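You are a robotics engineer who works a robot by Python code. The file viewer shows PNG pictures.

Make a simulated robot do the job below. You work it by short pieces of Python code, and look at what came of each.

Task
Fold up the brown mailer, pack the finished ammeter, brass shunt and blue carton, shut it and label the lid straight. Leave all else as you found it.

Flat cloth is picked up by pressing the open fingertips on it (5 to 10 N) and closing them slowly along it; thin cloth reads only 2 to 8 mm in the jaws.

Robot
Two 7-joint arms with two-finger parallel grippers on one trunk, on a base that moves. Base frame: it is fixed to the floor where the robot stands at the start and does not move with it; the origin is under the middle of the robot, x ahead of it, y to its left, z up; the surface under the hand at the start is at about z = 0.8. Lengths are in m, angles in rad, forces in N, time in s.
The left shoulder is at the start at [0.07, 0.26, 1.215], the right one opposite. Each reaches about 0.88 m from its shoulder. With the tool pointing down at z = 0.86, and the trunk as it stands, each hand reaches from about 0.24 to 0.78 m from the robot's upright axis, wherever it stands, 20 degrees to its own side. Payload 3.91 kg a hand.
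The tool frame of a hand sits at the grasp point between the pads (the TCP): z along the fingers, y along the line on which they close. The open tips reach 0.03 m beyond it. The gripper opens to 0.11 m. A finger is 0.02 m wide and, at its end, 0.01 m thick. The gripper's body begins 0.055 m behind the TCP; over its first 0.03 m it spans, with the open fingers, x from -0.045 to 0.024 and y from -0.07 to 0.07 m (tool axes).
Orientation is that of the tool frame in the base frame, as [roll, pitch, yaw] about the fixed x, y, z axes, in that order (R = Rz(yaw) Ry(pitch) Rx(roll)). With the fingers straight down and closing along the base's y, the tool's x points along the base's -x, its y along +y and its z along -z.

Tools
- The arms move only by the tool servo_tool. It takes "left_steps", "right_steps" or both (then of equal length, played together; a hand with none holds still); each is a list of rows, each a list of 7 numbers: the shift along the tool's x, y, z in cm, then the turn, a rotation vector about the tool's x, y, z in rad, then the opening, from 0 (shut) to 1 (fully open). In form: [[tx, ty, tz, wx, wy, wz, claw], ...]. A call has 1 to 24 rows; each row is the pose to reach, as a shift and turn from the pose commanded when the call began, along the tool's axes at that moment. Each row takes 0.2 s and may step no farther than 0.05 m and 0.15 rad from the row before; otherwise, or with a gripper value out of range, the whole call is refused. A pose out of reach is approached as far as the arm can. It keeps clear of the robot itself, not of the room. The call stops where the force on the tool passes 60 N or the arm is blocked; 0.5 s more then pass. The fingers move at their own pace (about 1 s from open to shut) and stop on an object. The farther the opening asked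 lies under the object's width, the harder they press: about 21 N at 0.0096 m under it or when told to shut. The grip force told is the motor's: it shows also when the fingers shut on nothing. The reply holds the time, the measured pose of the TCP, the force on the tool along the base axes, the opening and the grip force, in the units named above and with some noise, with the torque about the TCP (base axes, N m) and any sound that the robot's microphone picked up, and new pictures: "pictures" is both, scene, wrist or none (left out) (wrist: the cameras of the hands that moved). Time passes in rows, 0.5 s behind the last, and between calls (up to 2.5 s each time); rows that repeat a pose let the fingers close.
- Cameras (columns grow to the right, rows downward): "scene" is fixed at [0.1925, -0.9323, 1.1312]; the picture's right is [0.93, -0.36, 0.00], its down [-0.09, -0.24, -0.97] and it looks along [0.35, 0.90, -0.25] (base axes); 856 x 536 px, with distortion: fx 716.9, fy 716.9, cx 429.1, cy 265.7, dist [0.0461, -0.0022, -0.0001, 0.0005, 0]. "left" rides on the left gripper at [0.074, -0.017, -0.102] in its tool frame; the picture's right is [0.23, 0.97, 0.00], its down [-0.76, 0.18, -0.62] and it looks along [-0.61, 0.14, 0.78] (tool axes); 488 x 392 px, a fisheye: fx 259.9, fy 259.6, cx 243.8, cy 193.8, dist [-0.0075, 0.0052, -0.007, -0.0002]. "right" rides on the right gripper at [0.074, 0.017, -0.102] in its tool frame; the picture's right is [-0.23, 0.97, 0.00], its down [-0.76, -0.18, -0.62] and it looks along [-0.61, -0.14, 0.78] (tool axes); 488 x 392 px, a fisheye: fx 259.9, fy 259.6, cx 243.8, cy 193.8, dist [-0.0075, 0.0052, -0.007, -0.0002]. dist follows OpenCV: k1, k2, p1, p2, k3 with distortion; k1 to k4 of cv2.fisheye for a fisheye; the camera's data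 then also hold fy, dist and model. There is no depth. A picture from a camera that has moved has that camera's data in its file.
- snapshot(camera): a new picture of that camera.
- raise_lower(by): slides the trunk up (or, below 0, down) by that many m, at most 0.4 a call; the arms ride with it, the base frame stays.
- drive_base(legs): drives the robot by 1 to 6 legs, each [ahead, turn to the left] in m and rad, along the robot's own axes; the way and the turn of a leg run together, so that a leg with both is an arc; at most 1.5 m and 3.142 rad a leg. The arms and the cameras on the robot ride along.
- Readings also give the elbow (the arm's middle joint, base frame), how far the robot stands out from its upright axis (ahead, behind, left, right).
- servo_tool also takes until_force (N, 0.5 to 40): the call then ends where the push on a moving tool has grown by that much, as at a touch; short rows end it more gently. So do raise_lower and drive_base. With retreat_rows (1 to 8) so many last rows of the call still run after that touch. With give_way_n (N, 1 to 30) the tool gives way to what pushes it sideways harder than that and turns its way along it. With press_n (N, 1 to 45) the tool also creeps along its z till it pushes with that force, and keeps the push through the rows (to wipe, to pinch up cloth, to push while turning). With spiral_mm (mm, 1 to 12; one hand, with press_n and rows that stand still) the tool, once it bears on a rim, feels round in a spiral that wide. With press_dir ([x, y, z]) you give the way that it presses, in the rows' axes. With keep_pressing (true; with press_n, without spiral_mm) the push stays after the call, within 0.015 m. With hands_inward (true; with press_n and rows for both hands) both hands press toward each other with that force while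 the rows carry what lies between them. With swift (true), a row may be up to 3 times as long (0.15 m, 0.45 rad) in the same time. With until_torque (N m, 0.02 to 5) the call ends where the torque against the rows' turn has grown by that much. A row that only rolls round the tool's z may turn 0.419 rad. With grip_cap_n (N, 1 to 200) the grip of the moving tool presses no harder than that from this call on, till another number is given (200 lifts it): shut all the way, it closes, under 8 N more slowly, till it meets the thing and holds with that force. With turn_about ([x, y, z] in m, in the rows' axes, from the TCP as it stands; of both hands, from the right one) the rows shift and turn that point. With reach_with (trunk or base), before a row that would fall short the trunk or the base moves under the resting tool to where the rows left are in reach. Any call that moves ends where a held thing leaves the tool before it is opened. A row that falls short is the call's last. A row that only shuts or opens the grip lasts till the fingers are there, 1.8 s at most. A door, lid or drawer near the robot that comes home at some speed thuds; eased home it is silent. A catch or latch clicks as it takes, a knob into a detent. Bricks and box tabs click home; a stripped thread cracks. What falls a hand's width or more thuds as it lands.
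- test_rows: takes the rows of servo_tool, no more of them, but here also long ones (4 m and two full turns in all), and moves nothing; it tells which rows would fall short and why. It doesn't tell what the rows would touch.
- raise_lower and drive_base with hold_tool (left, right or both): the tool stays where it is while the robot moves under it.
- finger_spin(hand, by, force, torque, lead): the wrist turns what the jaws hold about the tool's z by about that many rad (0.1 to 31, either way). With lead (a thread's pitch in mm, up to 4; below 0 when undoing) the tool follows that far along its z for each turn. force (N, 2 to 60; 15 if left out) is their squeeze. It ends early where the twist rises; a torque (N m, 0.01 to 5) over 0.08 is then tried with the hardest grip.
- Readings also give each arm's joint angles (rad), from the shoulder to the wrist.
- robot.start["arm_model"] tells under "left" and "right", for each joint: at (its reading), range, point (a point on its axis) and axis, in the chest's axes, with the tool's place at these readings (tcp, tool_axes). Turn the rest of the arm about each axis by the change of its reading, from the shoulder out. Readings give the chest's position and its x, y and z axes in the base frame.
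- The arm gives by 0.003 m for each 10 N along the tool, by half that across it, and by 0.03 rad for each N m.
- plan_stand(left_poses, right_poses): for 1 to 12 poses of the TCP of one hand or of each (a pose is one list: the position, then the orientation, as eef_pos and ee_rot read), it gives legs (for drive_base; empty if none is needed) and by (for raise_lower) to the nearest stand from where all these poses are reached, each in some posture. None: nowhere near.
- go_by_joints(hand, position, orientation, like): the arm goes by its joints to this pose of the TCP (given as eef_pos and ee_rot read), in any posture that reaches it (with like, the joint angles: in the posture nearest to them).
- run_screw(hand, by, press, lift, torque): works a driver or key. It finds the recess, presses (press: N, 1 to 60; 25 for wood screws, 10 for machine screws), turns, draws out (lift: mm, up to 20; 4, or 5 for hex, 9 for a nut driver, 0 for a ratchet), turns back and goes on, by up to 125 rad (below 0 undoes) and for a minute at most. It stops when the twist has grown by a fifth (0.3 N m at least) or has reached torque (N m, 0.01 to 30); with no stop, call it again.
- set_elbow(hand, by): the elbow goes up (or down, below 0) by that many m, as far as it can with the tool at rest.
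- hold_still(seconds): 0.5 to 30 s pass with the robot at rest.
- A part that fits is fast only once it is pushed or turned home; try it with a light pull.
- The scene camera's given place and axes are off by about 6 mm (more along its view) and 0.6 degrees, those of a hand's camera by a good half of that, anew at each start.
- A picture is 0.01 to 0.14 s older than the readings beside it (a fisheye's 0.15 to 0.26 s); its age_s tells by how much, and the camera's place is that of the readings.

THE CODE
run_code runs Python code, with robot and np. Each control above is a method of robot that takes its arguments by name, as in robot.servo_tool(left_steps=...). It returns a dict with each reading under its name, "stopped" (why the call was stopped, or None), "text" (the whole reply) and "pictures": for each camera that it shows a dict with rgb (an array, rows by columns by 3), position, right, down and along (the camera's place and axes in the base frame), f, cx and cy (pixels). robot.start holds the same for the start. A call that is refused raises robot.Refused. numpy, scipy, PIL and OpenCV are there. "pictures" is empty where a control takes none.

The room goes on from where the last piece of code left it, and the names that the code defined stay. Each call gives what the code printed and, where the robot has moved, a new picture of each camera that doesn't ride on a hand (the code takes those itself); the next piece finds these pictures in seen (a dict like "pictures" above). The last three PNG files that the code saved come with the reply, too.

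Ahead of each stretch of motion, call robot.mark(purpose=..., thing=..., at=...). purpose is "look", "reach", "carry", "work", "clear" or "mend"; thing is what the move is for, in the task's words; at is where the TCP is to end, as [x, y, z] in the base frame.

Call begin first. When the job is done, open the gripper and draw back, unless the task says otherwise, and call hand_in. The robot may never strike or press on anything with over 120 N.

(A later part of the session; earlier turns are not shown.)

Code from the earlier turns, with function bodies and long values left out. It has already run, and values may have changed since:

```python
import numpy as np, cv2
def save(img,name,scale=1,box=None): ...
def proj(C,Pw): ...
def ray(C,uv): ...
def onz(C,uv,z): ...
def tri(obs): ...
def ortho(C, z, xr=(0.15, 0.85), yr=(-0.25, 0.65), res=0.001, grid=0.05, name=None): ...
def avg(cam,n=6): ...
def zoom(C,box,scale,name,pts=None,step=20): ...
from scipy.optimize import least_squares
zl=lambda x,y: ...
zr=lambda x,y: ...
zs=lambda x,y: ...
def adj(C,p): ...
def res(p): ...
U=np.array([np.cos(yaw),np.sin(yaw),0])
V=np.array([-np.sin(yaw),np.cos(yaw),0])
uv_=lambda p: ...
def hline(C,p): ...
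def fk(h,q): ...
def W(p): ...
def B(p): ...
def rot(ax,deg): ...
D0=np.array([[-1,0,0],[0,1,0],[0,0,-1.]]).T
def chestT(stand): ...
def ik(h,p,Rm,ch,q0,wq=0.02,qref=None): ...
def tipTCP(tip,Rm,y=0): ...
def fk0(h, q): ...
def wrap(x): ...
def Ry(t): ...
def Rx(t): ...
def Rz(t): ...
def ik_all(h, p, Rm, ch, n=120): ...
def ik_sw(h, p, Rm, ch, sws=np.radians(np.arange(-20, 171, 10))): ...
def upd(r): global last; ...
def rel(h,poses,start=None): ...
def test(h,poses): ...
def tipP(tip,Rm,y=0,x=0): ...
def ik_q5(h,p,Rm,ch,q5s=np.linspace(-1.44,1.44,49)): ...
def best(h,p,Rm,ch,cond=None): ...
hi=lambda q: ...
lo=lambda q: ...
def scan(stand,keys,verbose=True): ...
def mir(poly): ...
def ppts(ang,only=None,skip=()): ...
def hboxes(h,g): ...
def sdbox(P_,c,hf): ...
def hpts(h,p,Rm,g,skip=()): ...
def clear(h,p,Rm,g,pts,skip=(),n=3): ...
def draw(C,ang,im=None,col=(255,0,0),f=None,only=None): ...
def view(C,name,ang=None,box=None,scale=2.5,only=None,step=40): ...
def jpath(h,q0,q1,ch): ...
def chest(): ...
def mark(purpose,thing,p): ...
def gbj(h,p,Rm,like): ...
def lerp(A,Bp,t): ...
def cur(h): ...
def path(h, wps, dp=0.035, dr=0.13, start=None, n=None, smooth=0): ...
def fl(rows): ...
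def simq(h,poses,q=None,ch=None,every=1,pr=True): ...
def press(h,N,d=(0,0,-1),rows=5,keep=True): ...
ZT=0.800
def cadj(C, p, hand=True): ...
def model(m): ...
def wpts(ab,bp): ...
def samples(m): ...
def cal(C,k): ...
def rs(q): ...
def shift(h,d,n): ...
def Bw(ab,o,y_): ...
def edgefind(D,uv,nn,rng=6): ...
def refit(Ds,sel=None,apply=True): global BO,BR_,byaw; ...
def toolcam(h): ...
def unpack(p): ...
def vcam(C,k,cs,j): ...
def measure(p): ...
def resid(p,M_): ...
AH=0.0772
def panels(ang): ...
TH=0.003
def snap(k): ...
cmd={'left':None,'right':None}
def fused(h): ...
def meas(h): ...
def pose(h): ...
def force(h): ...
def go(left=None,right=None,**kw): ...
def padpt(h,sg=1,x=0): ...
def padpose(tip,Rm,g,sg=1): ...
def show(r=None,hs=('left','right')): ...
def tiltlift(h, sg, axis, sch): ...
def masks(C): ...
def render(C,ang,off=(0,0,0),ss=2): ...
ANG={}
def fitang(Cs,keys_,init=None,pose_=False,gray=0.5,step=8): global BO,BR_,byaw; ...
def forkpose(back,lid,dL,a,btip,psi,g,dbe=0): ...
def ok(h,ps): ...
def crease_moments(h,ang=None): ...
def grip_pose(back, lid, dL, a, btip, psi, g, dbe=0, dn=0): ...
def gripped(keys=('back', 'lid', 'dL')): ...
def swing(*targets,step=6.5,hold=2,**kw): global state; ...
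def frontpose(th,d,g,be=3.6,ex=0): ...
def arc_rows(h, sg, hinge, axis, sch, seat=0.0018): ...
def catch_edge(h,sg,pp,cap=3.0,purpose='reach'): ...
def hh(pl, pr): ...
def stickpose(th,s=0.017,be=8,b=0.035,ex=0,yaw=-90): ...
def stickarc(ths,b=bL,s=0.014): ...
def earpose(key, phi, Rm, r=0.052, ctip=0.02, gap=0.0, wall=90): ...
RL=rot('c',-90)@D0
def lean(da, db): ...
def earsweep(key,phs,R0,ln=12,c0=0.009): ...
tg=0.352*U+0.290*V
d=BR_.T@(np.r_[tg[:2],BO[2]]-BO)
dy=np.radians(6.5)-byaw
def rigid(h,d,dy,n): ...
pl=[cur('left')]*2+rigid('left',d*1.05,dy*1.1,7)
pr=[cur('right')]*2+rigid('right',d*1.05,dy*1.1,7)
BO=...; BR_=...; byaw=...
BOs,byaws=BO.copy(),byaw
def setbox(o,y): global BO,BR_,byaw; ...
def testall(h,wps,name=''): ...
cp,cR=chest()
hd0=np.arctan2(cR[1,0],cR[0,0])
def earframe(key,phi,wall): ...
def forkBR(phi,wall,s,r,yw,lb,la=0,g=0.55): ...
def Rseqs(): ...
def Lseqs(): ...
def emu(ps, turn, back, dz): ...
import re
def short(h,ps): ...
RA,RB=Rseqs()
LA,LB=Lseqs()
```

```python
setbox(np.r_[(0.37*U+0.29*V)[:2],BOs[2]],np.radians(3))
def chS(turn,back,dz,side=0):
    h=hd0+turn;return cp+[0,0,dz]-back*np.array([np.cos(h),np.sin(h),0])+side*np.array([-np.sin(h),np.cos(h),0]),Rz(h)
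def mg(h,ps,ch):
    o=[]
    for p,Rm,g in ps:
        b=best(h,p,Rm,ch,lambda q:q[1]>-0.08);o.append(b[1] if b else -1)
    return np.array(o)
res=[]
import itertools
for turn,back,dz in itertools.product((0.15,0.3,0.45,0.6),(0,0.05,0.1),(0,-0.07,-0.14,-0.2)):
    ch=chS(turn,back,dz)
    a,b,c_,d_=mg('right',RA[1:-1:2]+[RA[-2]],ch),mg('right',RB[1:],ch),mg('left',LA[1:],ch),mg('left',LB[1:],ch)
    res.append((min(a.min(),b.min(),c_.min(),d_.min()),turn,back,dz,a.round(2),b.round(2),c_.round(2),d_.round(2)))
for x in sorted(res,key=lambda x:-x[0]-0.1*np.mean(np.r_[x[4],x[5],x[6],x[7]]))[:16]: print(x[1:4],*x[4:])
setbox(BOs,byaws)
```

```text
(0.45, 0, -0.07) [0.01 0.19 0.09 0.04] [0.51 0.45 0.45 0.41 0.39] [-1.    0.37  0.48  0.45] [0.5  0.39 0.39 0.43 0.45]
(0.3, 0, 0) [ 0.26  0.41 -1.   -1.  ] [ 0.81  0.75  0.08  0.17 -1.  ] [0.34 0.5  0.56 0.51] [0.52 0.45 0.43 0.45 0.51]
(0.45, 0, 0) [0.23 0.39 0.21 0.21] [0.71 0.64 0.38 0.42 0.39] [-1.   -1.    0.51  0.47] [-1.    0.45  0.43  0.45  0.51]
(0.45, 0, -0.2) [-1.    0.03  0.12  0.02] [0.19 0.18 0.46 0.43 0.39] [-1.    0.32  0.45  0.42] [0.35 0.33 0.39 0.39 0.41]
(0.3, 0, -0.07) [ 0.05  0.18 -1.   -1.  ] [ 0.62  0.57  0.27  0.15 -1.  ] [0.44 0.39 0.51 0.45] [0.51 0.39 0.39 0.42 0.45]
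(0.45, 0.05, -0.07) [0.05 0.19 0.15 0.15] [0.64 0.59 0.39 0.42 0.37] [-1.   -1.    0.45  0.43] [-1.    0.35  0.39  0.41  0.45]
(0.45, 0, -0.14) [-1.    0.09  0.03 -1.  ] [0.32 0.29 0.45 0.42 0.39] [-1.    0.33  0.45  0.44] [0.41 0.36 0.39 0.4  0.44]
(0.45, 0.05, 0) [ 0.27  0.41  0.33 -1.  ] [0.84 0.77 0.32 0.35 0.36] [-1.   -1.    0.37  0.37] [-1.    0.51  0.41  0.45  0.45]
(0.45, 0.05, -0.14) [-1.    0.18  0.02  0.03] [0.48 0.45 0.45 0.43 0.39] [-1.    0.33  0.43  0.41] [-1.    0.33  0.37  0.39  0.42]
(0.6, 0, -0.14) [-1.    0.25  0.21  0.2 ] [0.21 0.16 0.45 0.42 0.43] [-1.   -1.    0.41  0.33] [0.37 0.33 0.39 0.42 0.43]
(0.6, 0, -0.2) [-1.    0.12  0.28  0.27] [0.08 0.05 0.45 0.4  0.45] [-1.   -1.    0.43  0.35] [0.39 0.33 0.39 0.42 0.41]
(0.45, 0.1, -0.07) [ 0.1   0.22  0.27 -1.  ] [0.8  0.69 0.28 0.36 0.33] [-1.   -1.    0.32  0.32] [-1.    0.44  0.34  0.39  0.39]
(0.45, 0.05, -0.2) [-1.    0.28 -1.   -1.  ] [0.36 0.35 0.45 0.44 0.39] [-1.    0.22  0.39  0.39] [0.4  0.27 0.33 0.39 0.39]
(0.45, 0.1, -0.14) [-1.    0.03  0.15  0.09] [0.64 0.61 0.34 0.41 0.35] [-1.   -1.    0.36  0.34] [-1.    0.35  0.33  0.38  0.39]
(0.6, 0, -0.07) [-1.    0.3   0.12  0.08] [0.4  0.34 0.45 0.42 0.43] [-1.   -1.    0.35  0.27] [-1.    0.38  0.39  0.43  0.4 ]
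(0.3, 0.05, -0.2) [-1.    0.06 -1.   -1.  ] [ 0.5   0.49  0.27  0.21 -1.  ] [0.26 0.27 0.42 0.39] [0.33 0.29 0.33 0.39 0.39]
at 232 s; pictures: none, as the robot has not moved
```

```python
def RAseq(R0,lb=25,la=-10):
    out=[]
    for p in(-36,0,45,90,120,145):
        Rm=lean(la,-lb)@R0;out.append(earpose('eFR',p,Rm,r=0.055,ctip=0.012))
    return [(out[0][0]+[0,0,0.08],out[0][1],0)]+out+[(out[-1][0]+[0,-0.02,0.09],out[-1][1],0)]
def hold(phi,ip=0,op=0):
    o,w,e,n=earframe('eBR',phi,90);v=-ip*e-op*n
    Rm=lean(v[0],v[1])@rot('c',90-phi)@D0;return (o+0.045*w+0.055*e-0.03*Rm[:,2],Rm,0)
def LAseq():
    return [earpose('eBL',p,lean(la,lb)@rot('c',yw)@D0,r=0.055,ctip=0.02) for p,la,lb,yw in((0,5,30,-90),(45,0,25,-70),(90,-5,15,-30),(143,-10,5,0))]
LB2=[(np.array(p),Rm,0) for p,Rm in(([-0.055,0.305,0.08],D0),([-0.055,0.305,0.015],rot('a',-5)@D0),([-0.03,0.25,0.14],D0),([0,0.14,0.19],D0),([0,0.10,0.13],D0),([0,0.113,0.04],D0))]
for bu,bv,by in((0.375,0.28,0),):
  setbox(np.r_[(bu*U+bv*V)[:2],BOs[2]],np.radians(by));print('edge v',uv_(W([-0.055,0.288,0])))
  for st in[(0,0,0),(0,0.05,0),(0.15,0.05,0),(0.2,0,0),(0.3,0,0),(0.3,0.04,0),(0.3,0.04,-0.04),(0.38,0,0),(0.38,0,-0.04)]:
    E=lambda ps:emu(ps,*st)
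    print(st,'RA',short('right',E(RAseq(D0))),'|',short('right',E(RAseq(rot('c',60)@D0))),'| RB',short('right',E(Rseqs()[1][:3]+[forkBR(90,50,.04,.055,0,5),hold(90,0,5),hold(110,0,5),hold(125,10,5)])),'| LA',short('left',E(LAseq())),'| LB',short('left',E(LB2)))
setbox(BOs,byaws)
```

```text
edge v [0.3692 0.5731 0.8   ]
(0, 0, 0) RA ok | ok | RB 4,6,7 the arm would meet the | LA ok | LB ok
(0, 0.05, 0) RA ok | ok | RB 4,5,6,7 the arm would meet the | LA 1,2 joint 3 at its end  | LB ok
(0.15, 0.05, 0) RA ok | ok | RB ok | LA 1,2 joint 3 at its end  | LB ok
(0.2, 0, 0) RA ok | ok | RB 5,6,7 joint 5, 7 at its end  | LA 1,2 joint 3 at its end  | LB ok
(0.3, 0, 0) RA ok | ok | RB 4,5,6,7 joint 5, 7 at its end  | LA 1,2 joint 3 at its end  | LB ok
(0.3, 0.04, 0) RA ok | ok | RB 6 joint 5, 7 at its end  | LA 1,2,3 joint 3 at its end  | LB 4,5 the arm would meet the
(0.3, 0.04, -0.04) RA 8 the arm would meet the | 1 joint 5, 7 at its end  | RB 4,5,6,7 joint 5, 7 at its end  | LA 1,2 joint 3 at its end  | LB ok
(0.38, 0, 0) RA ok | ok | RB 4,5,6,7 joint 5, 7 at its end  | LA 1,2 joint 3 at its end  | LB ok
(0.38, 0, -0.04) RA ok | 1,2,8 joint 5, 7 at its end  | RB 4,5,6,7 joint 5, 7 at its end  | LA 1,2 joint 3 at its end  | LB ok
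at 232 s; pictures: scene
```

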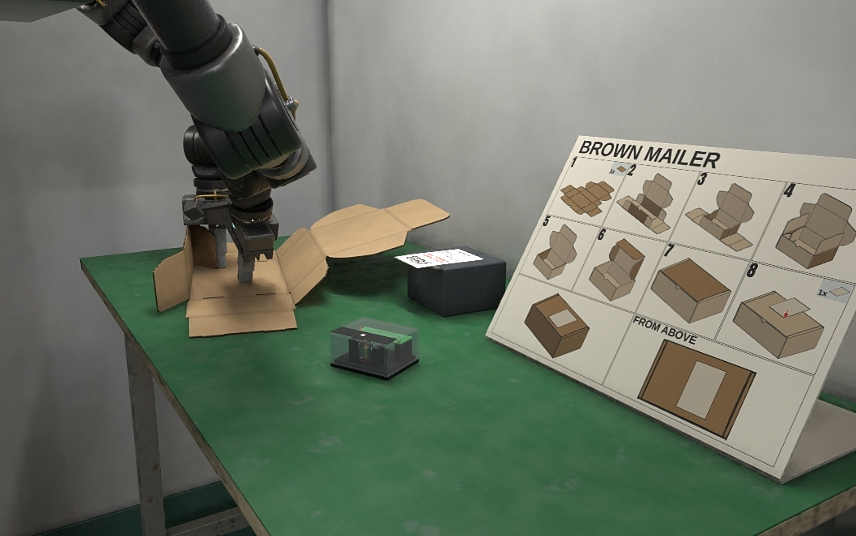

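```python
bu,bv,by=0.375,0.277,0
setbox(np.r_[(bu*U+bv*V)[:2],BOs[2]],np.radians(by))
AU={**ANG,'back':90,'lid':-17,'eBR':110,'eFR':85,'eFL':85}
PT=ppts(AU,only=['dL','lid','back'])
cands=[]
for la,lb,yw in itertools.product((-20,-10,0),(10,20,30,40),(-90,-45,0,45)):
    q=earpose('eBL',0,lean(la,lb)@rot('c',yw)@D0,r=0.058,ctip=0.03);cl=clear('left',*q,PT,n=1)[0]
    if cl[0]>0.0:cands.append(((la,lb,yw),q,cl))
sts=[(0.1,0.03,0),(0.15,0.03,0),(0.15,0.05,0),(0.2,0.04,0),(0.1,0.05,0),(0.15,0.03,0.03),(0.2,0.02,0.03)]
for st in sts:
    E=lambda ps:emu(ps,*st)
    print(st,'RB',short('right',E(Rseqs()[1][:3]+[forkBR(90,50,.04,.055,0,3),hold(90,0,3),hold(110,0,3),hold(125,5,3)])),'| LB',short('left',E(LB2)))
    print('    ',[(k,cl[0]) for k,q,cl in cands if short('left',E([(q[0]+[-0.05,0.03,0.03],q[1],0),q]))=='ok'])
setbox(BOs,byaws)
```

```text
(0.1, 0.03, 0) RB 7 the arm would meet the | LB ok
     [((-20, 30, -90), 0.0062), ((-20, 30, -45), 0.0069), ((-20, 30, 0), 0.002), ((-20, 40, -90), 0.0223), ((-20, 40, 0), 0.0055), ((-20, 40, 45), 0.0023), ((-10, 30, -90), 0.0066), ((-10, 30, 45), 0.0036)]
(0.15, 0.03, 0) RB ok | LB ok
     [((-20, 30, -90), 0.0062), ((-20, 30, -45), 0.0069), ((-20, 30, 0), 0.002), ((-10, 30, -90), 0.0066), ((-10, 30, 45), 0.0036)]
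(0.15, 0.05, 0) RB ok | LB ok
     [((-20, 30, -90), 0.0062), ((-20, 30, -45), 0.0069), ((-20, 30, 0), 0.002)]
(0.2, 0.04, 0) RB ok | LB ok
     [((-20, 30, -90), 0.0062), ((-20, 30, -45), 0.0069), ((-20, 30, 0), 0.002)]
(0.1, 0.05, 0) RB ok | LB ok
     [((-20, 30, -90), 0.0062), ((-20, 30, -45), 0.0069), ((-20, 30, 0), 0.002)]
(0.15, 0.03, 0.03) RB ok | LB ok
     [((-20, 30, -90), 0.0062), ((-20, 30, -45), 0.0069), ((-20, 30, 0), 0.002)]
(0.2, 0.02, 0.03) RB ok | LB ok
     [((-20, 30, -90), 0.0062), ((-20, 30, -45), 0.0069), ((-20, 30, 0), 0.002)]
at 232 s; pictures: scene
```

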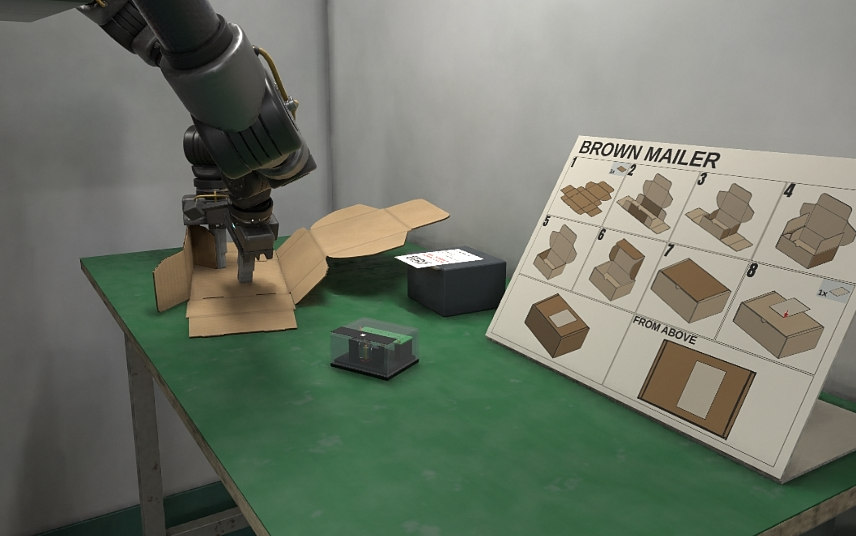

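```python
mark('reach','brown mailer',cur('right')[0])
r=upd(robot.drive_base(legs=[[-0.04,0.15]],hold_tool='both'));cmd['left']=cmd['right']=None
show(r);cp,cR=chest();hd0=np.arctan2(cR[1,0],cR[0,0]);print(cp,np.degrees(hd0))
S=snap('S');refit([S],lambda ab:np.abs(ab[:,0])<0.078)
print('BO',uv_(BO).round(4),np.degrees(byaw))
tg=0.372*U+0.279*V;d=BR_.T@(np.r_[tg[:2],BO[2]]-BO);d[2]=0;dy=np.radians(1)-byaw;print(d,np.degrees(dy))
pl=[cur('left')]*2+rigid('left',d*1.15,dy*1.15,5);pr=[cur('right')]*2+rigid('right',d*1.15,dy*1.15,5)
print(ok('left',pl),ok('right',pr))
```

```text
> stops so far: 2, the hardest at 108 N
  > stopped in leg 1: the force on the tool passed its limit at 108 N (the readings are from after the stop); the commanded pose is now the measured one
l p [-0.034   0.0951  0.0331] z [ 0.006 -0.001 -1.   ] x [-0.02  1.   -0.  ] F [-0.1  0.1  2.1] M [-0.    0.04  0.02] w 0.0001 g 2.8 
   q [ 1.13  0.66 -1.94  1.59 -0.92 -0.35  0.49] el [0.26 0.51 1.24]
r p [ 0.009  -0.0264  0.0344] z [-0.099  0.4   -0.911] x [-0.96 -0.28 -0.02] F [-1.6 -1.2  3.3] M [-0.01  0.03  0.04] w 0.0 g 0.2 
   q [ 0.61 -0.19 -1.07  0.97 -0.84 -0.78  2.04] el [ 0.29 -0.12  1.09]
t 234.7 chest z 1.3832
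[-0.0184 -0.004   1.3832] 18.143245290677253
refit [46] cost 4.5 shift [-0.0044  0.0059] yaw 1.36
BO [0.3757 0.2607 0.8   ] -3.671054371747198
[-0.00778841  0.01693999  0.        ] 4.671054371747198
True True
at 235 s; hardest force stop 108 N; pictures: scene
```

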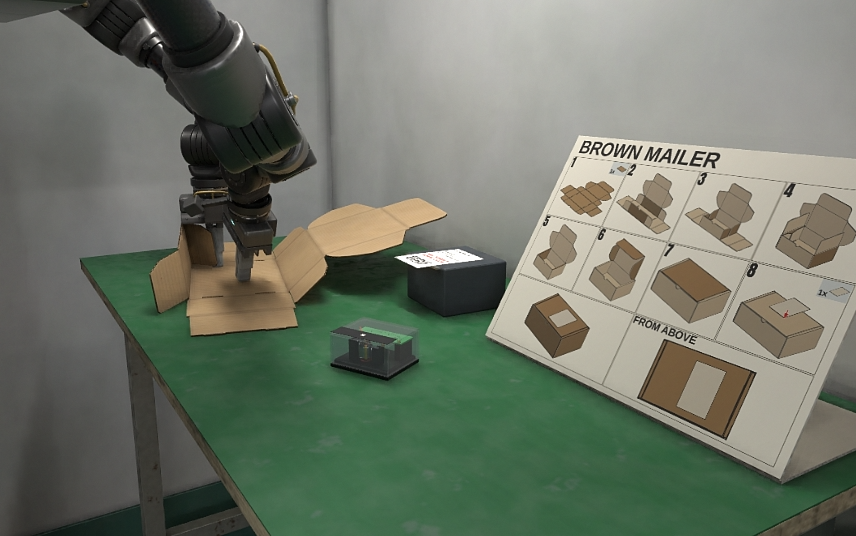

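```python
c=cur('right');RAs=RAseq(D0)
pr=path('right',[(c[0]+[0,-0.025,0.085],c[1],0),(np.array([-0.07,-0.185,0.135]),RAs[0][1],0)],dp=0.035,smooth=1)
pl=shift('left',[0,-0.008,0.014],2)
print([clear('right',*q,ppts(ANG),n=1) for q in pr])
if ok('right',pr) and ok('left',pl):
    mark('mend','brown mailer',pr[-1][0]);r=go(left=pl,right=pr);show(r)
    if r['stopped'] is None and np.linalg.norm(force('left'))<5:
        r=upd(robot.drive_base(legs=[[-0.026,0.085]],hold_tool='left'));cmd['left']=cmd['right']=None
        show(r);cp,cR=chest();hd0=np.arctan2(cR[1,0],cR[0,0]);print(cp,np.degrees(hd0))
        L=snap('L');S=snap('S');R=snap('R');refit([S],lambda ab:np.abs(ab[:,0])<0.078)
        print('BO',uv_(BO).round(4),np.degrees(byaw))
        fitang([S,L],['front','eFL','eFR'],{'eFL':130},step=4)
        view(L,'L.png',ANG,scale=2);view(R,'R.png',ANG,scale=2);view(S,'S.png',ANG,box=(100,150,460,400),scale=3,step=20)
```

```text
[[(0.0315, 'tip-', 'base')], [(0.0631, 'tip-', 'base')], [(0.0649, 'tip+', 'front')], [(0.0535, 'tip+', 'front')], [(0.0398, 'tip+', 'front')], [(0.0369, 'tip+', 'front')], [(0.0438, 'tip+', 'eFR')]]
TEST: right hand would fall short: row 6, 7 (row 6: joint 5, 7 at its end (1 is at the shoulder); short by 0.027 m and 0.052 rad; another posture of the arm reaches the last pose; with reach_with the robot looks for a place from which the rows are in reach)
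at 235 s; pictures: scene
```

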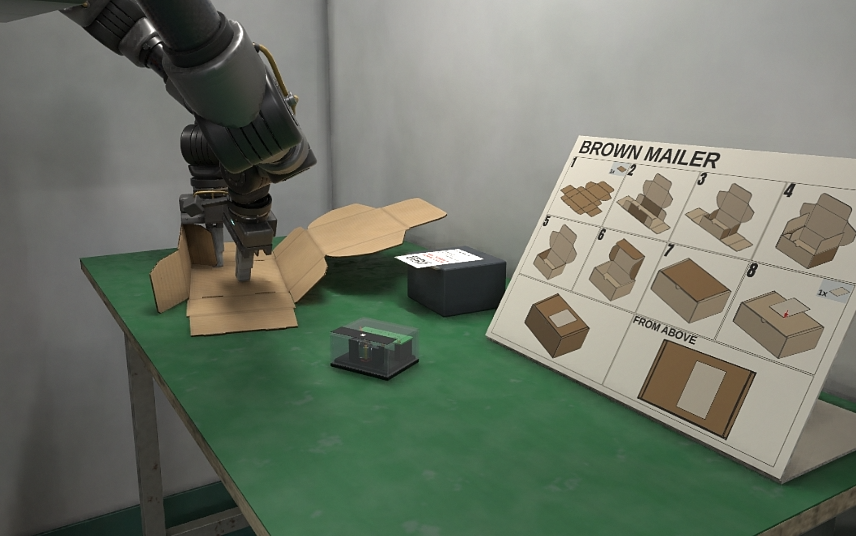

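```python
c=cur('right')
pr=path('right',[(c[0]+[0,-0.02,0.028],c[1],0),(np.array([-0.01,-0.225,0.062]),RAs[0][1],0)],dp=0.04,smooth=1)
pl=shift('left',[0,-0.008,0.014],2)
print([clear('right',*q,ppts(ANG),n=1) for q in pr])
if ok('right',pr) and ok('left',pl):
    mark('mend','brown mailer',pr[-1][0]);r=go(left=pl,right=pr);show(r)
    if r['stopped'] is None and np.linalg.norm(force('left'))<5:
        r=upd(robot.drive_base(legs=[[-0.026,0.085]],hold_tool='left'));cmd['left']=cmd['right']=None
        show(r);cp,cR=chest();hd0=np.arctan2(cR[1,0],cR[0,0]);print(cp,np.degrees(hd0))
        L=snap('L');S=snap('S');R=snap('R');refit([S],lambda ab:np.abs(ab[:,0])<0.078)
        print('BO',uv_(BO).round(4),np.degrees(byaw))
        fitang([S,L],['front','eFL','eFR'],{'eFL':130},step=4)
        view(L,'L.png',ANG,scale=2);view(R,'R.png',ANG,scale=2);view(S,'S.png',ANG,box=(100,150,460,400),scale=3,step=20)
```

```text
[[(0.022, 'tip-', 'base')], [(0.0265, 'tip-', 'base')], [(0.0271, 'tip-', 'oR')], [(0.027, 'tip-', 'oR')], [(0.0266, 'tip-', 'oR')], [(0.0264, 'tip-', 'iR')]]
  > stops so far: 2, the hardest at 108 N
l p [-0.0288  0.0802  0.0481] z [ 0.008 -0.002 -1.   ] x [ 0.  1. -0.] F [-0.6 -0.   0.3] M [-0.05 -0.    0.01] w 0.0001 g 2.6 
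   q [ 1.15  0.66 -1.93  1.65 -0.96 -0.38  0.55] el [0.27 0.52 1.24]
r p [-0.01   -0.2253  0.0609] z [ 0.165  0.421 -0.892] x [-0.99  0.03 -0.17] F [-0.2 -0.3  0.6] M [-0.02 -0.04  0.01] w 0.0 g 0.0 
   q [ 0.32  0.32 -1.15  1.89 -0.68 -1.18  2.3 ] el [ 0.23 -0.32  1.04]
t 237.2 chest z 1.3837
  > stops so far: 2, the hardest at 108 N
l p [-0.0282  0.0792  0.0493] z [ 0.004 -0.006 -1.   ] x [ 0.01  1.   -0.01] F [ 0.2 -0.4  1.2] M [-0.02  0.04  0.  ] w 0.0001 g 2.6 
   q [ 1.18  0.52 -1.91  1.46 -1.   -0.28  0.45] el [0.23 0.49 1.24]
r p [-0.0451 -0.2105  0.0606] z [ 0.13   0.435 -0.891] x [-0.98 -0.05 -0.17] F [-0.4  0.3 -0.2] M [ 0.02 -0.01  0.  ] w 0.0 g 0.0 
   q [ 0.31  0.32 -1.14  1.89 -0.67 -1.19  2.29] el [ 0.23 -0.31  1.04]
t 238.8 chest z 1.3835
[-0.042  -0.0149  1.3835] 23.085738528078075
refit [16] cost 19.6 shift [ 0.0008 -0.0159] yaw -1.11
BO [0.3728 0.245  0.8   ] -4.780101396882121
{'back': 41.4, 'lid': -26.9, 'dL': 8.1, 'tuck': 0.7, 'eBL': -0.3, 'eBR': -1.0, 'front': 79.7, 'eFL': 130.5, 'eFR': -4.2}
at 239 s; pictures: scene, L.png, R.png, S.png
```

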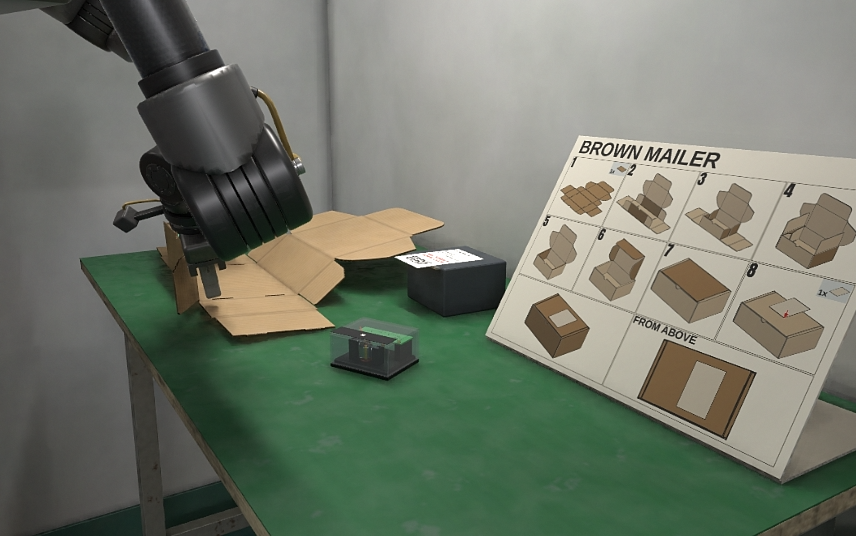

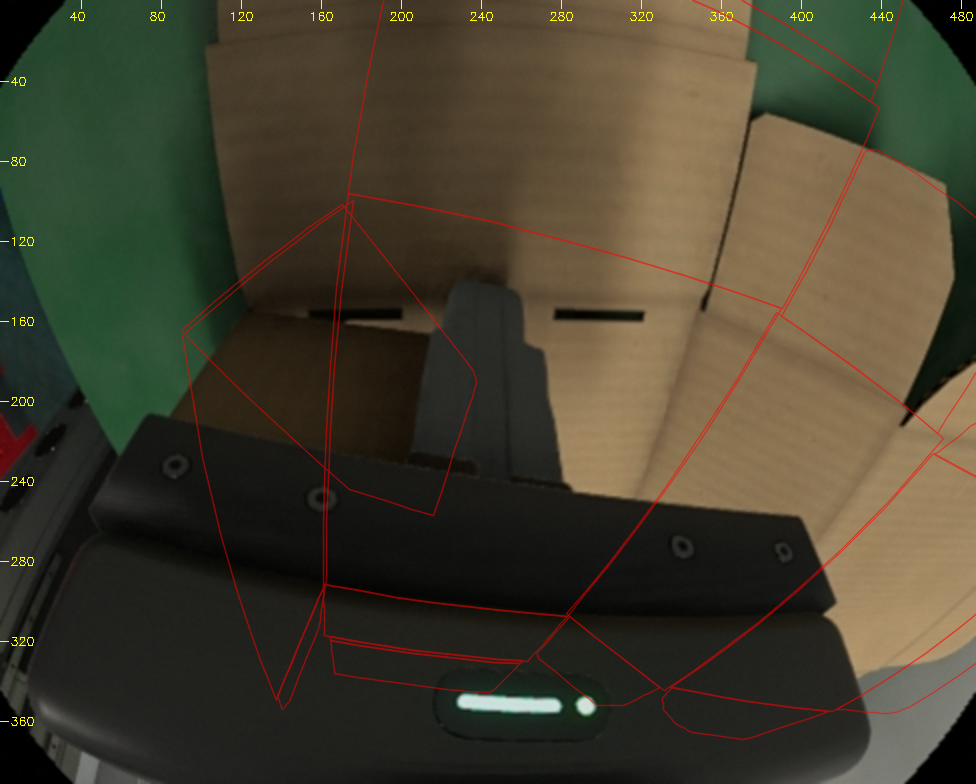

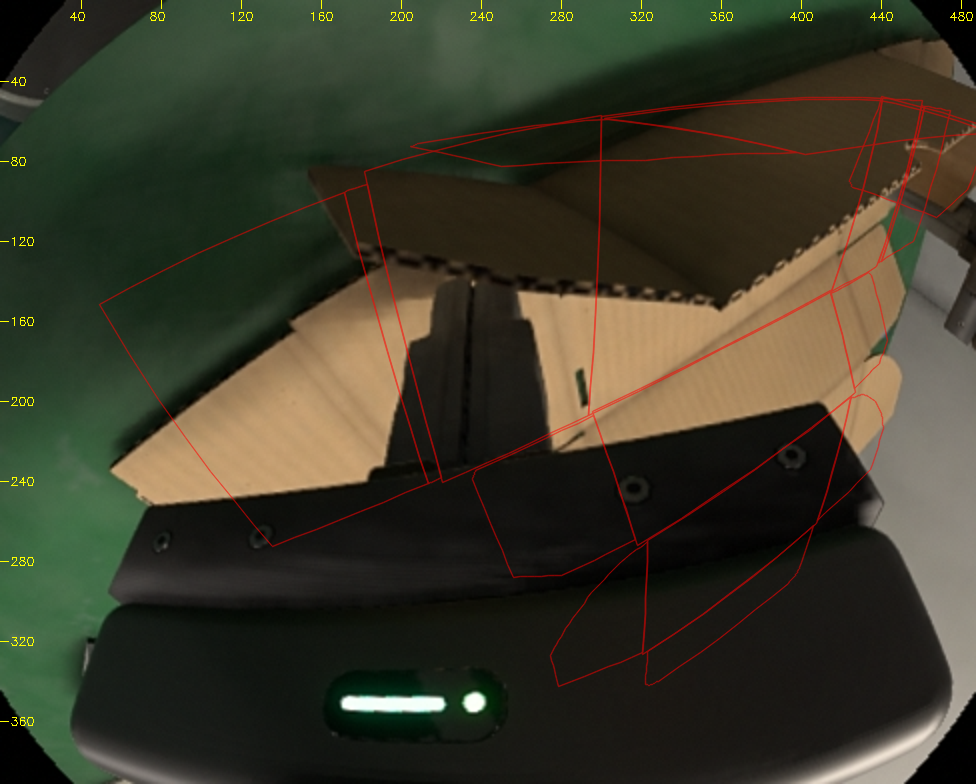

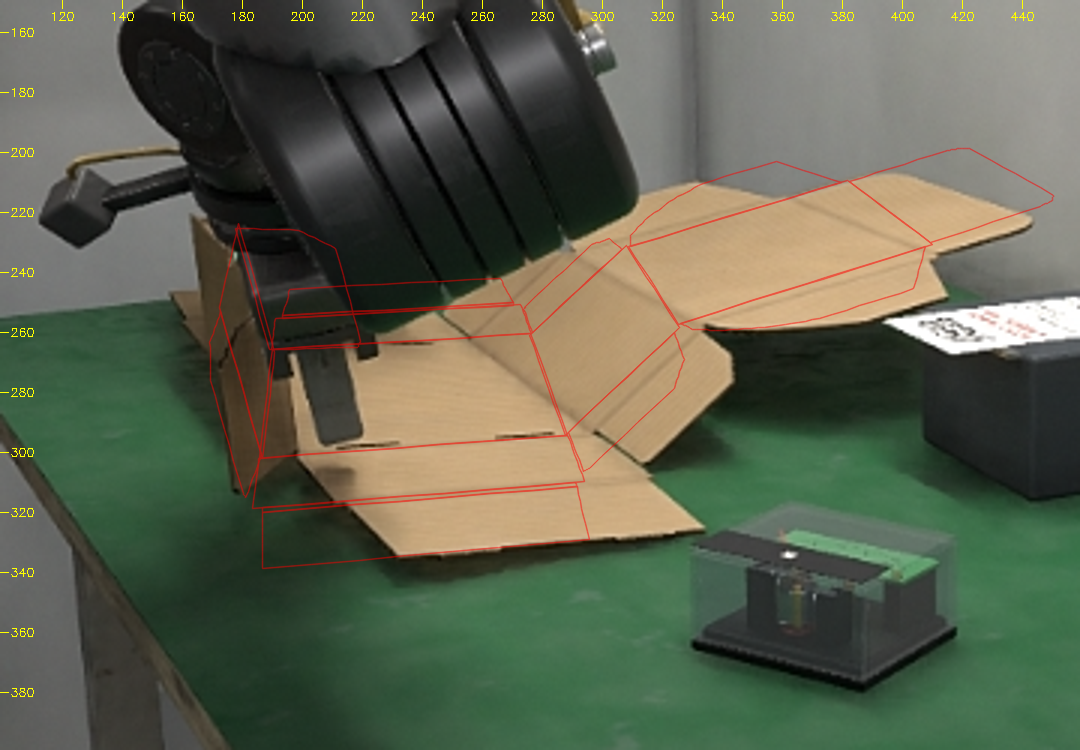

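```python
def fitpts(obs,q0=None,tilt=True):
    def f(q):
        Rm=Rz(q[2])@Ry(q[3] if tilt else 0);o=np.array([AH,0,0]);res=[]
        for C,p,px in obs:
            P=np.r_[q[:2],ZT]+Rz(q[2])@o+Rm@(np.array(p)-o);res+=list(proj(C,P[None])[0]-px)
        return np.array(res+[q[3]*1e-3])
    so=least_squares(f,np.r_[BO[:2],byaw+0.25,0],x_scale=0.01);print(so.fun[:-1].round(1),'tilt',np.degrees(so.x[3]).round(1));return so.x
obs=[(S,(-0.0702,-0.2881,.003),(232,334.5)),(S,(0.0702,-0.2881,.003),(334.3,326)),(S,(0.0774,-0.2005,.003),(316.5,307.5)),
     (L,(-0.04,0.112,.003),(177.5,157)),(L,(0.04,0.112,.003),(299.5,157.5)),(L,(-0.0774,0.2005,.003),(103,23)),(L,(0.0774,0.2005,.003),(378,31)),
     (R,(-0.0702,-0.2881,.003),(55.5,235)),(R,(-0.0774,-0.2005,.003),(145,162))]
q=fitpts(obs);setbox(np.r_[q[:2],BO[2]],q[2]);cmd['left']=cmd['right']=None
print('BO',uv_(BO).round(4),np.degrees(byaw),'flap edge',[uv_(W([a,0.288,0])).round(4) for a in(-.07,0,.07)]);show(None)
ANG.update(front=90,eFL=100,eFR=-34)
view(L,'L.png',ANG,scale=2);view(R,'R.png',ANG,scale=2);view(S,'S.png',ANG,box=(100,150,460,400),scale=3,step=20)
```

```text
[-1.3  2.2 -0.9  0.1  0.4  1.1 -0.  -1.2 -0.3 -1.4  0.5  0.5 -0.8  1.3
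 -0.8  1.8  1.6  0.5] tilt 3.2
BO [0.3608 0.2252 0.8   ] 7.134569138187014 flap edge [array([0.3036, 0.516 , 0.8   ]), array([0.3735, 0.5129, 0.8   ]), array([0.4435, 0.5098, 0.8   ])]
l p [0.0004 0.1192 0.0493] z [ 0.003 -0.006 -1.   ] x [ 0.19  0.98 -0.01] F [ 0.1 -0.4  1.2] M [-0.01  0.04  0.  ] w 0.0001 g 2.6 
   q [ 1.18  0.52 -1.91  1.46 -1.   -0.28  0.45] el [0.23 0.49 1.24]
r p [-0.0705 -0.1621  0.0606] z [ 0.209  0.402 -0.891] x [-0.98  0.14 -0.17] F [-0.4  0.3 -0.2] M [ 0.02 -0.01  0.  ] w 0.0 g 0.0 
   q [ 0.31  0.32 -1.14  1.89 -0.67 -1.19  2.29] el [ 0.23 -0.31  1.04]
t 238.8 chest z 1.3835
at 239 s; pictures: L.png, R.png, S.png
```

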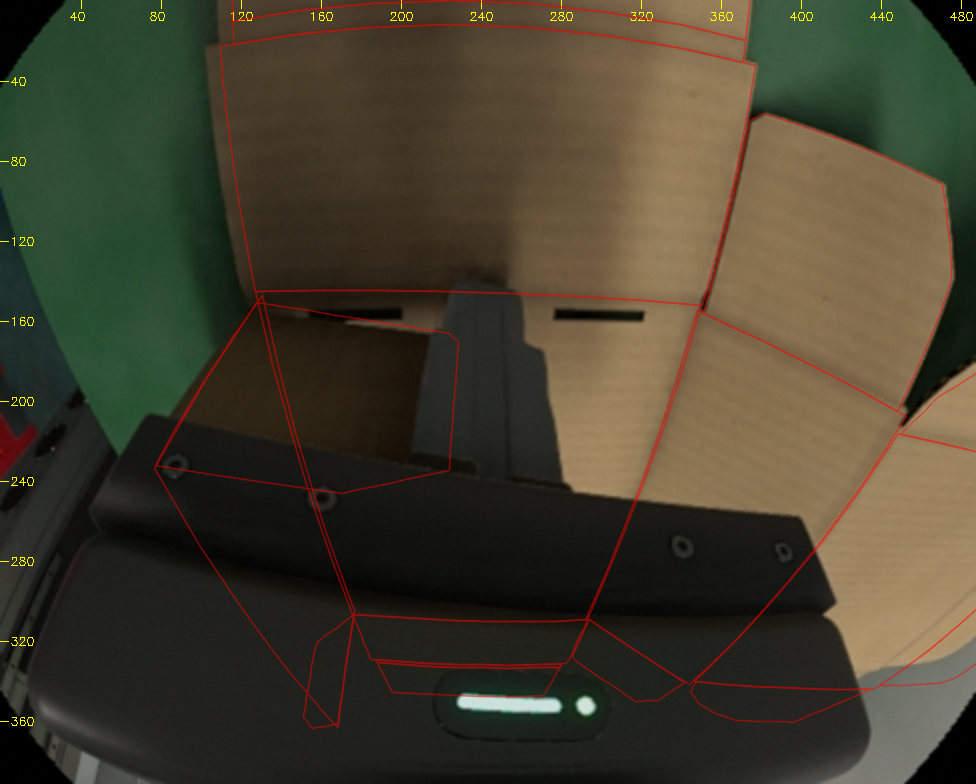

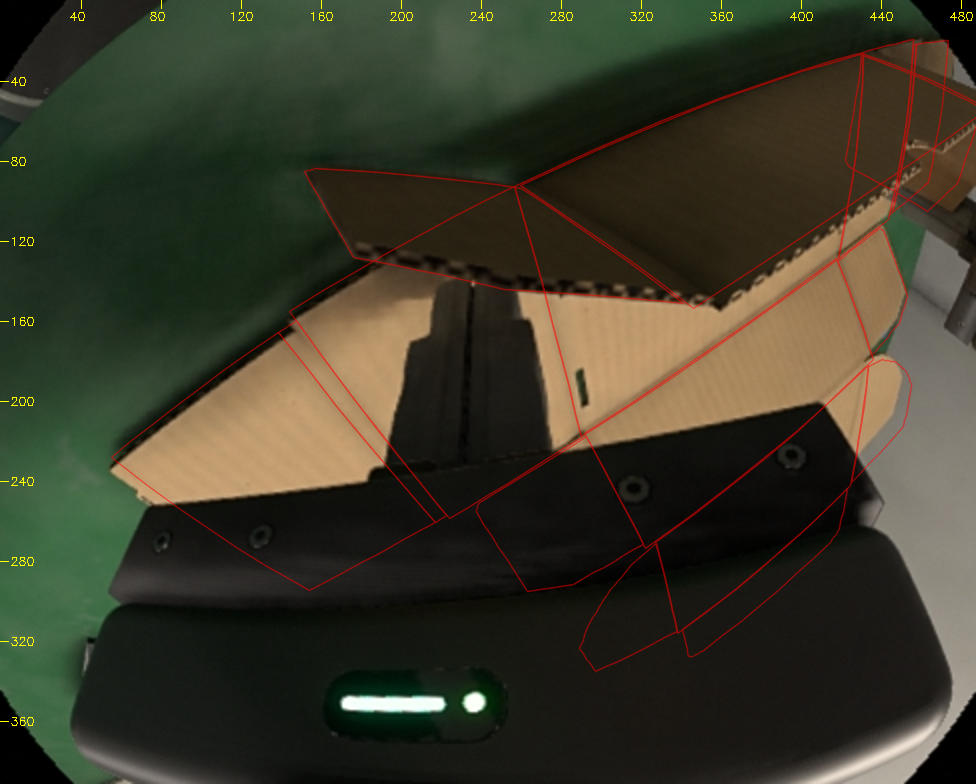

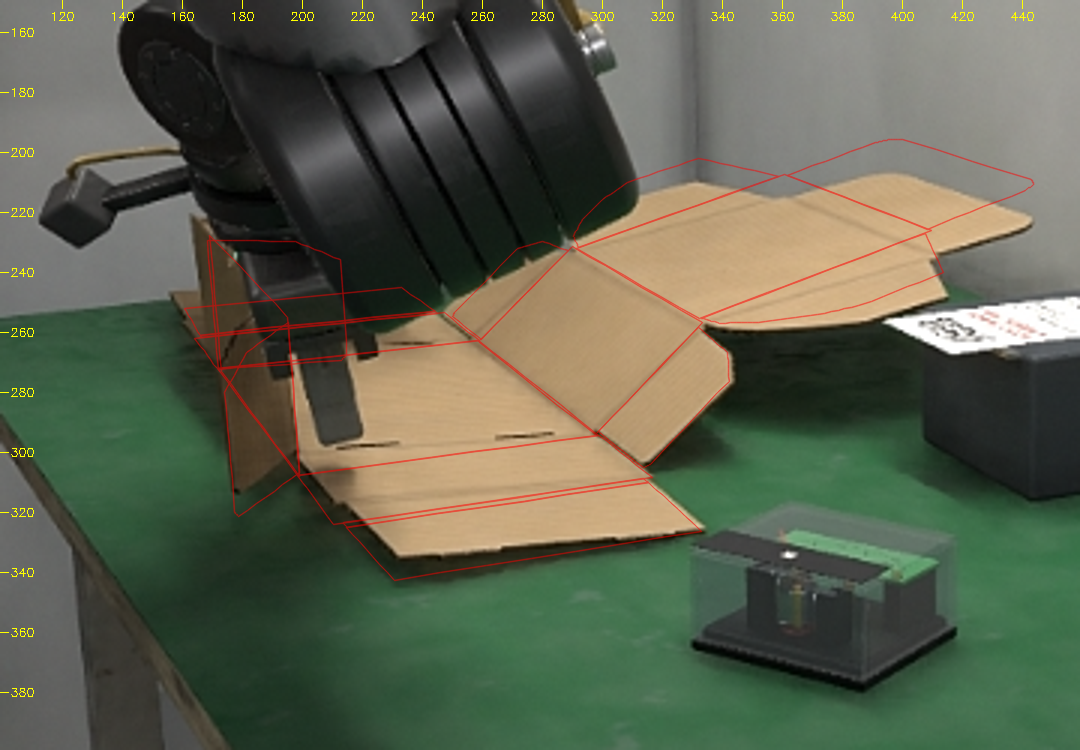

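```python
mark('mend','brown mailer',[-0.008,0.116,0.033])
ps=path('left',[(np.array([-0.008,0.116,0.0355]),RL,0)],n=3)
r=go(left=ps);show(r,['left'])
r=press('left',28,rows=5);show(r)
L=snap('L');S=snap('S');R=snap('R')
refit([S,R],lambda ab:np.abs(ab[:,0])<0.078)
fitang([S,L,R],['front','eFL','eFR','back','lid'],step=4)
print('BO',uv_(BO).round(4),np.degrees(byaw))
view(L,'L.png',ANG,scale=2);view(R,'R.png',ANG,scale=2);view(S,'S.png',ANG,box=(100,150,460,400),scale=3,step=20)
```

```text
> stops so far: 2, the hardest at 108 N
l p [-0.0083  0.1165  0.0356] z [-0.003 -0.002 -1.   ] x [ 0.  1. -0.] F [0.4 0.3 0.6] M [-0.02 -0.03 -0.01] w 0.0001 g 2.2 
   q [ 1.13  0.52 -1.87  1.45 -1.   -0.32  0.62] el [0.23 0.49 1.23]
t 239.9 chest z 1.3835
  > left_still pressing with: 28
  > stops so far: 2, the hardest at 108 N
l p [-0.0082  0.1165  0.0327] z [ 0.002  0.004 -1.   ] x [0. 1. 0.] F [-4.2  5.  29. ] M [ 0.05  0.1  -0.04] w 0.0001 g 2.4 
   q [ 1.12  0.51 -1.87  1.43 -1.   -0.32  0.61] el [0.23 0.49 1.22]
r p [-0.0722 -0.1635  0.061 ] z [ 0.211  0.404 -0.89 ] x [-0.98  0.14 -0.17] F [ 0.1  1.  -0.7] M [-0.01  0.01  0.  ] w 0.0 g 0.1 
   q [ 0.31  0.32 -1.15  1.89 -0.66 -1.19  2.28] el [ 0.23 -0.31  1.04]
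t 241.1 chest z 1.383
refit [54, 36] cost 115.1 shift [-0.0044  0.0045] yaw 0.73
{'back': 40.1, 'lid': -26.3, 'dL': 8.1, 'tuck': 0.7, 'eBL': -0.3, 'eBR': -1.0, 'front': 85.8, 'eFL': 102.9, 'eFR': -32.6}
BO [0.3566 0.2299 0.8   ] 7.8652287304558985
at 241 s; pictures: scene, L.png, R.png, S.png
```

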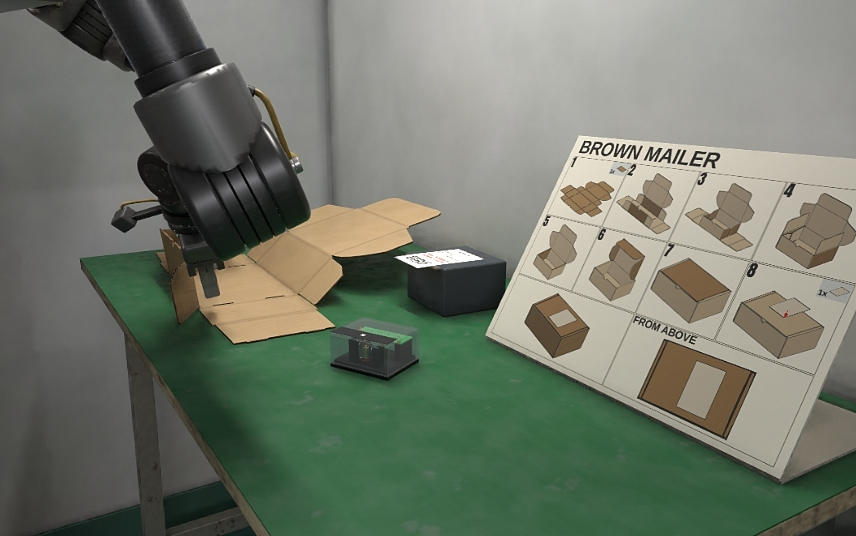

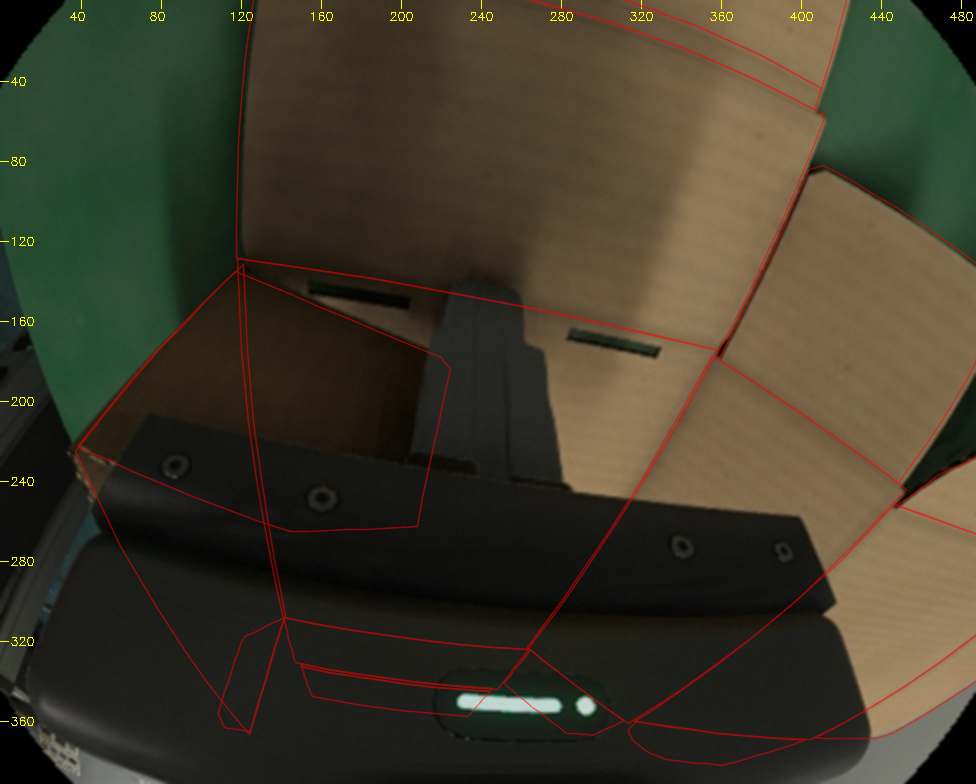

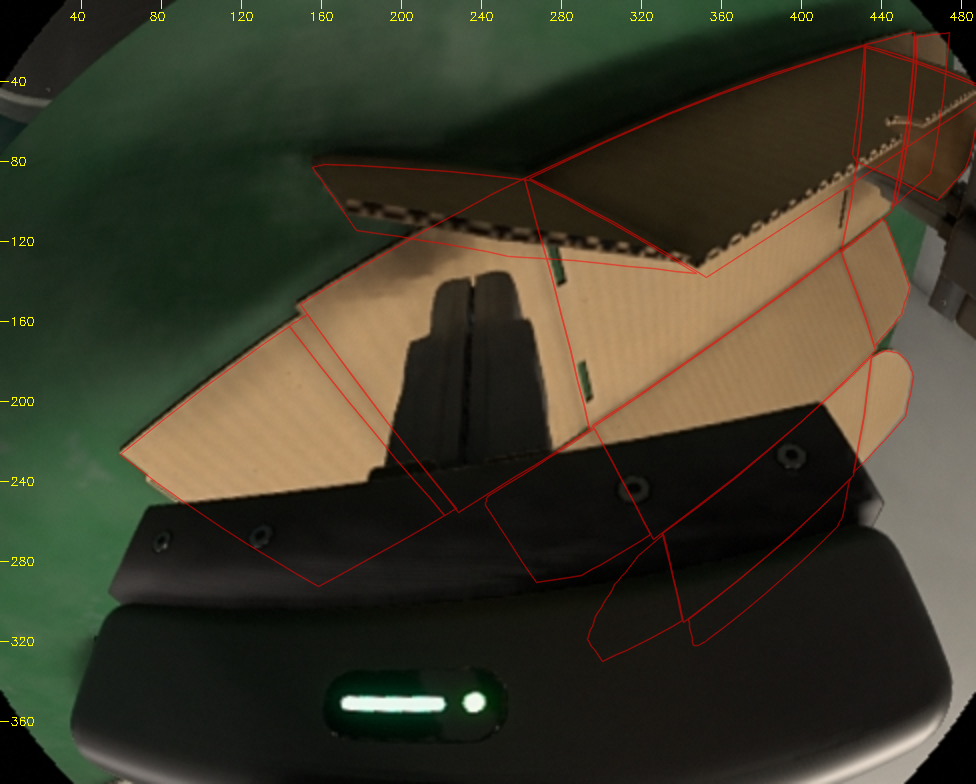

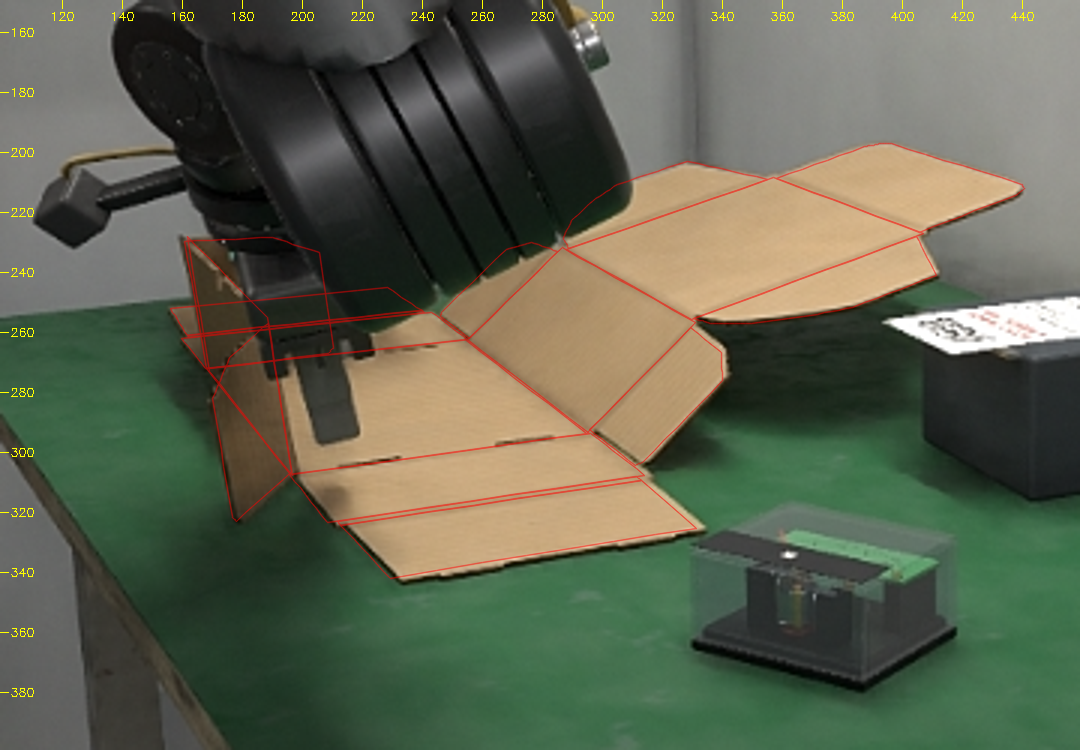

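```python
def FR(p,gap=0,lb=25,la=-10):
    k=np.interp(p,[60,140],[la,0]);Rm=lean(k,-lb)@D0
    return earpose('eFR',p,Rm,r=0.054,ctip=float(np.interp(p,[0,60,143],[0.011,0.015,0.015])),gap=gap)
f0=FR(-33,0.008);Rm=f0[1]
wp=[(tipP([-0.085,-0.215,0.025],Rm),Rm,0),(tipP([-0.15,-0.205,0.016],Rm),Rm,0),(tipP([-0.145,-0.165,0.012],Rm),Rm,0)]
ps=path('right',wp+[FR(-22)],dp=0.03,smooth=1)
sw1=[FR(p) for p in(-10,2)];sw2=[FR(p) for p in(16,30,45)];sw3=[FR(p) for p in(62,80,98,115,128,138)]
print(len(ps),[clear('right',*q,ppts(ANG),n=1) for q in ps])
print(ok('right',ps+sw1+sw2+sw3))
for p,q in zip((-10,2,16,30,45,62,80,98,115,128,138),sw1+sw2+sw3): print(p,clear('right',*q,ppts({**ANG,'front':88,'eFR':p}),n=3),hh(cur('left'),q)[0])
```

```text
7 [[(0.0221, 'tip-', 'oR')], [(0.0207, 'tip-', 'iR')], [(0.0255, 'tip+', 'eFR')], [(0.023, 'tip+', 'eFR')], [(0.0196, 'tip+', 'eFR')], [(0.0091, 'tip-', 'eFR')], [(-0.0094, 'fin+', 'eFR')]]
True
-10 [(0.0004, 'tip-', 'eFR'), (0.0016, 'fin-', 'eFR'), (0.0021, 'tip+', 'eFR')] 0.214
2 [(-0.0001, 'tip+', 'eFR'), (0.0003, 'tip-', 'eFR'), (0.0032, 'fin+', 'eFR')] 0.2142
16 [(0.001, 'tip+', 'eFR'), (0.0031, 'tip-', 'eFR'), (0.0044, 'tip-', 'oR')] 0.2132
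30 [(0.0018, 'tip+', 'eFR'), (0.0043, 'tip-', 'oR'), (0.0048, 'tip-', 'eFR')] 0.2101
45 [(0.0016, 'tip+', 'eFR'), (0.0053, 'tip-', 'oR'), (0.0072, 'tip-', 'eFR')] 0.2041
62 [(0.002, 'tip+', 'eFR'), (0.0067, 'tip-', 'oR'), (0.0093, 'fin+', 'eFR')] 0.1931
80 [(0.0028, 'tip+', 'eFR'), (0.0066, 'tip-', 'oR'), (0.0096, 'fin+', 'eFR')] 0.1767
98 [(0.0027, 'tip+', 'eFR'), (0.0071, 'tip-', 'oR'), (0.0088, 'fin+', 'eFR')] 0.16
115 [(0.0027, 'tip+', 'eFR'), (0.0075, 'tip-', 'base'), (0.0075, 'tip-', 'oR')] 0.1452
128 [(0.0032, 'tip+', 'eFR'), (0.0074, 'fin+', 'eFR'), (0.0077, 'tip-', 'base')] 0.1332
138 [(0.0024, 'tip+', 'eFR'), (0.0069, 'fin+', 'eFR'), (0.0077, 'tip-', 'eFR')] 0.1243
at 241 s; pictures: scene
```

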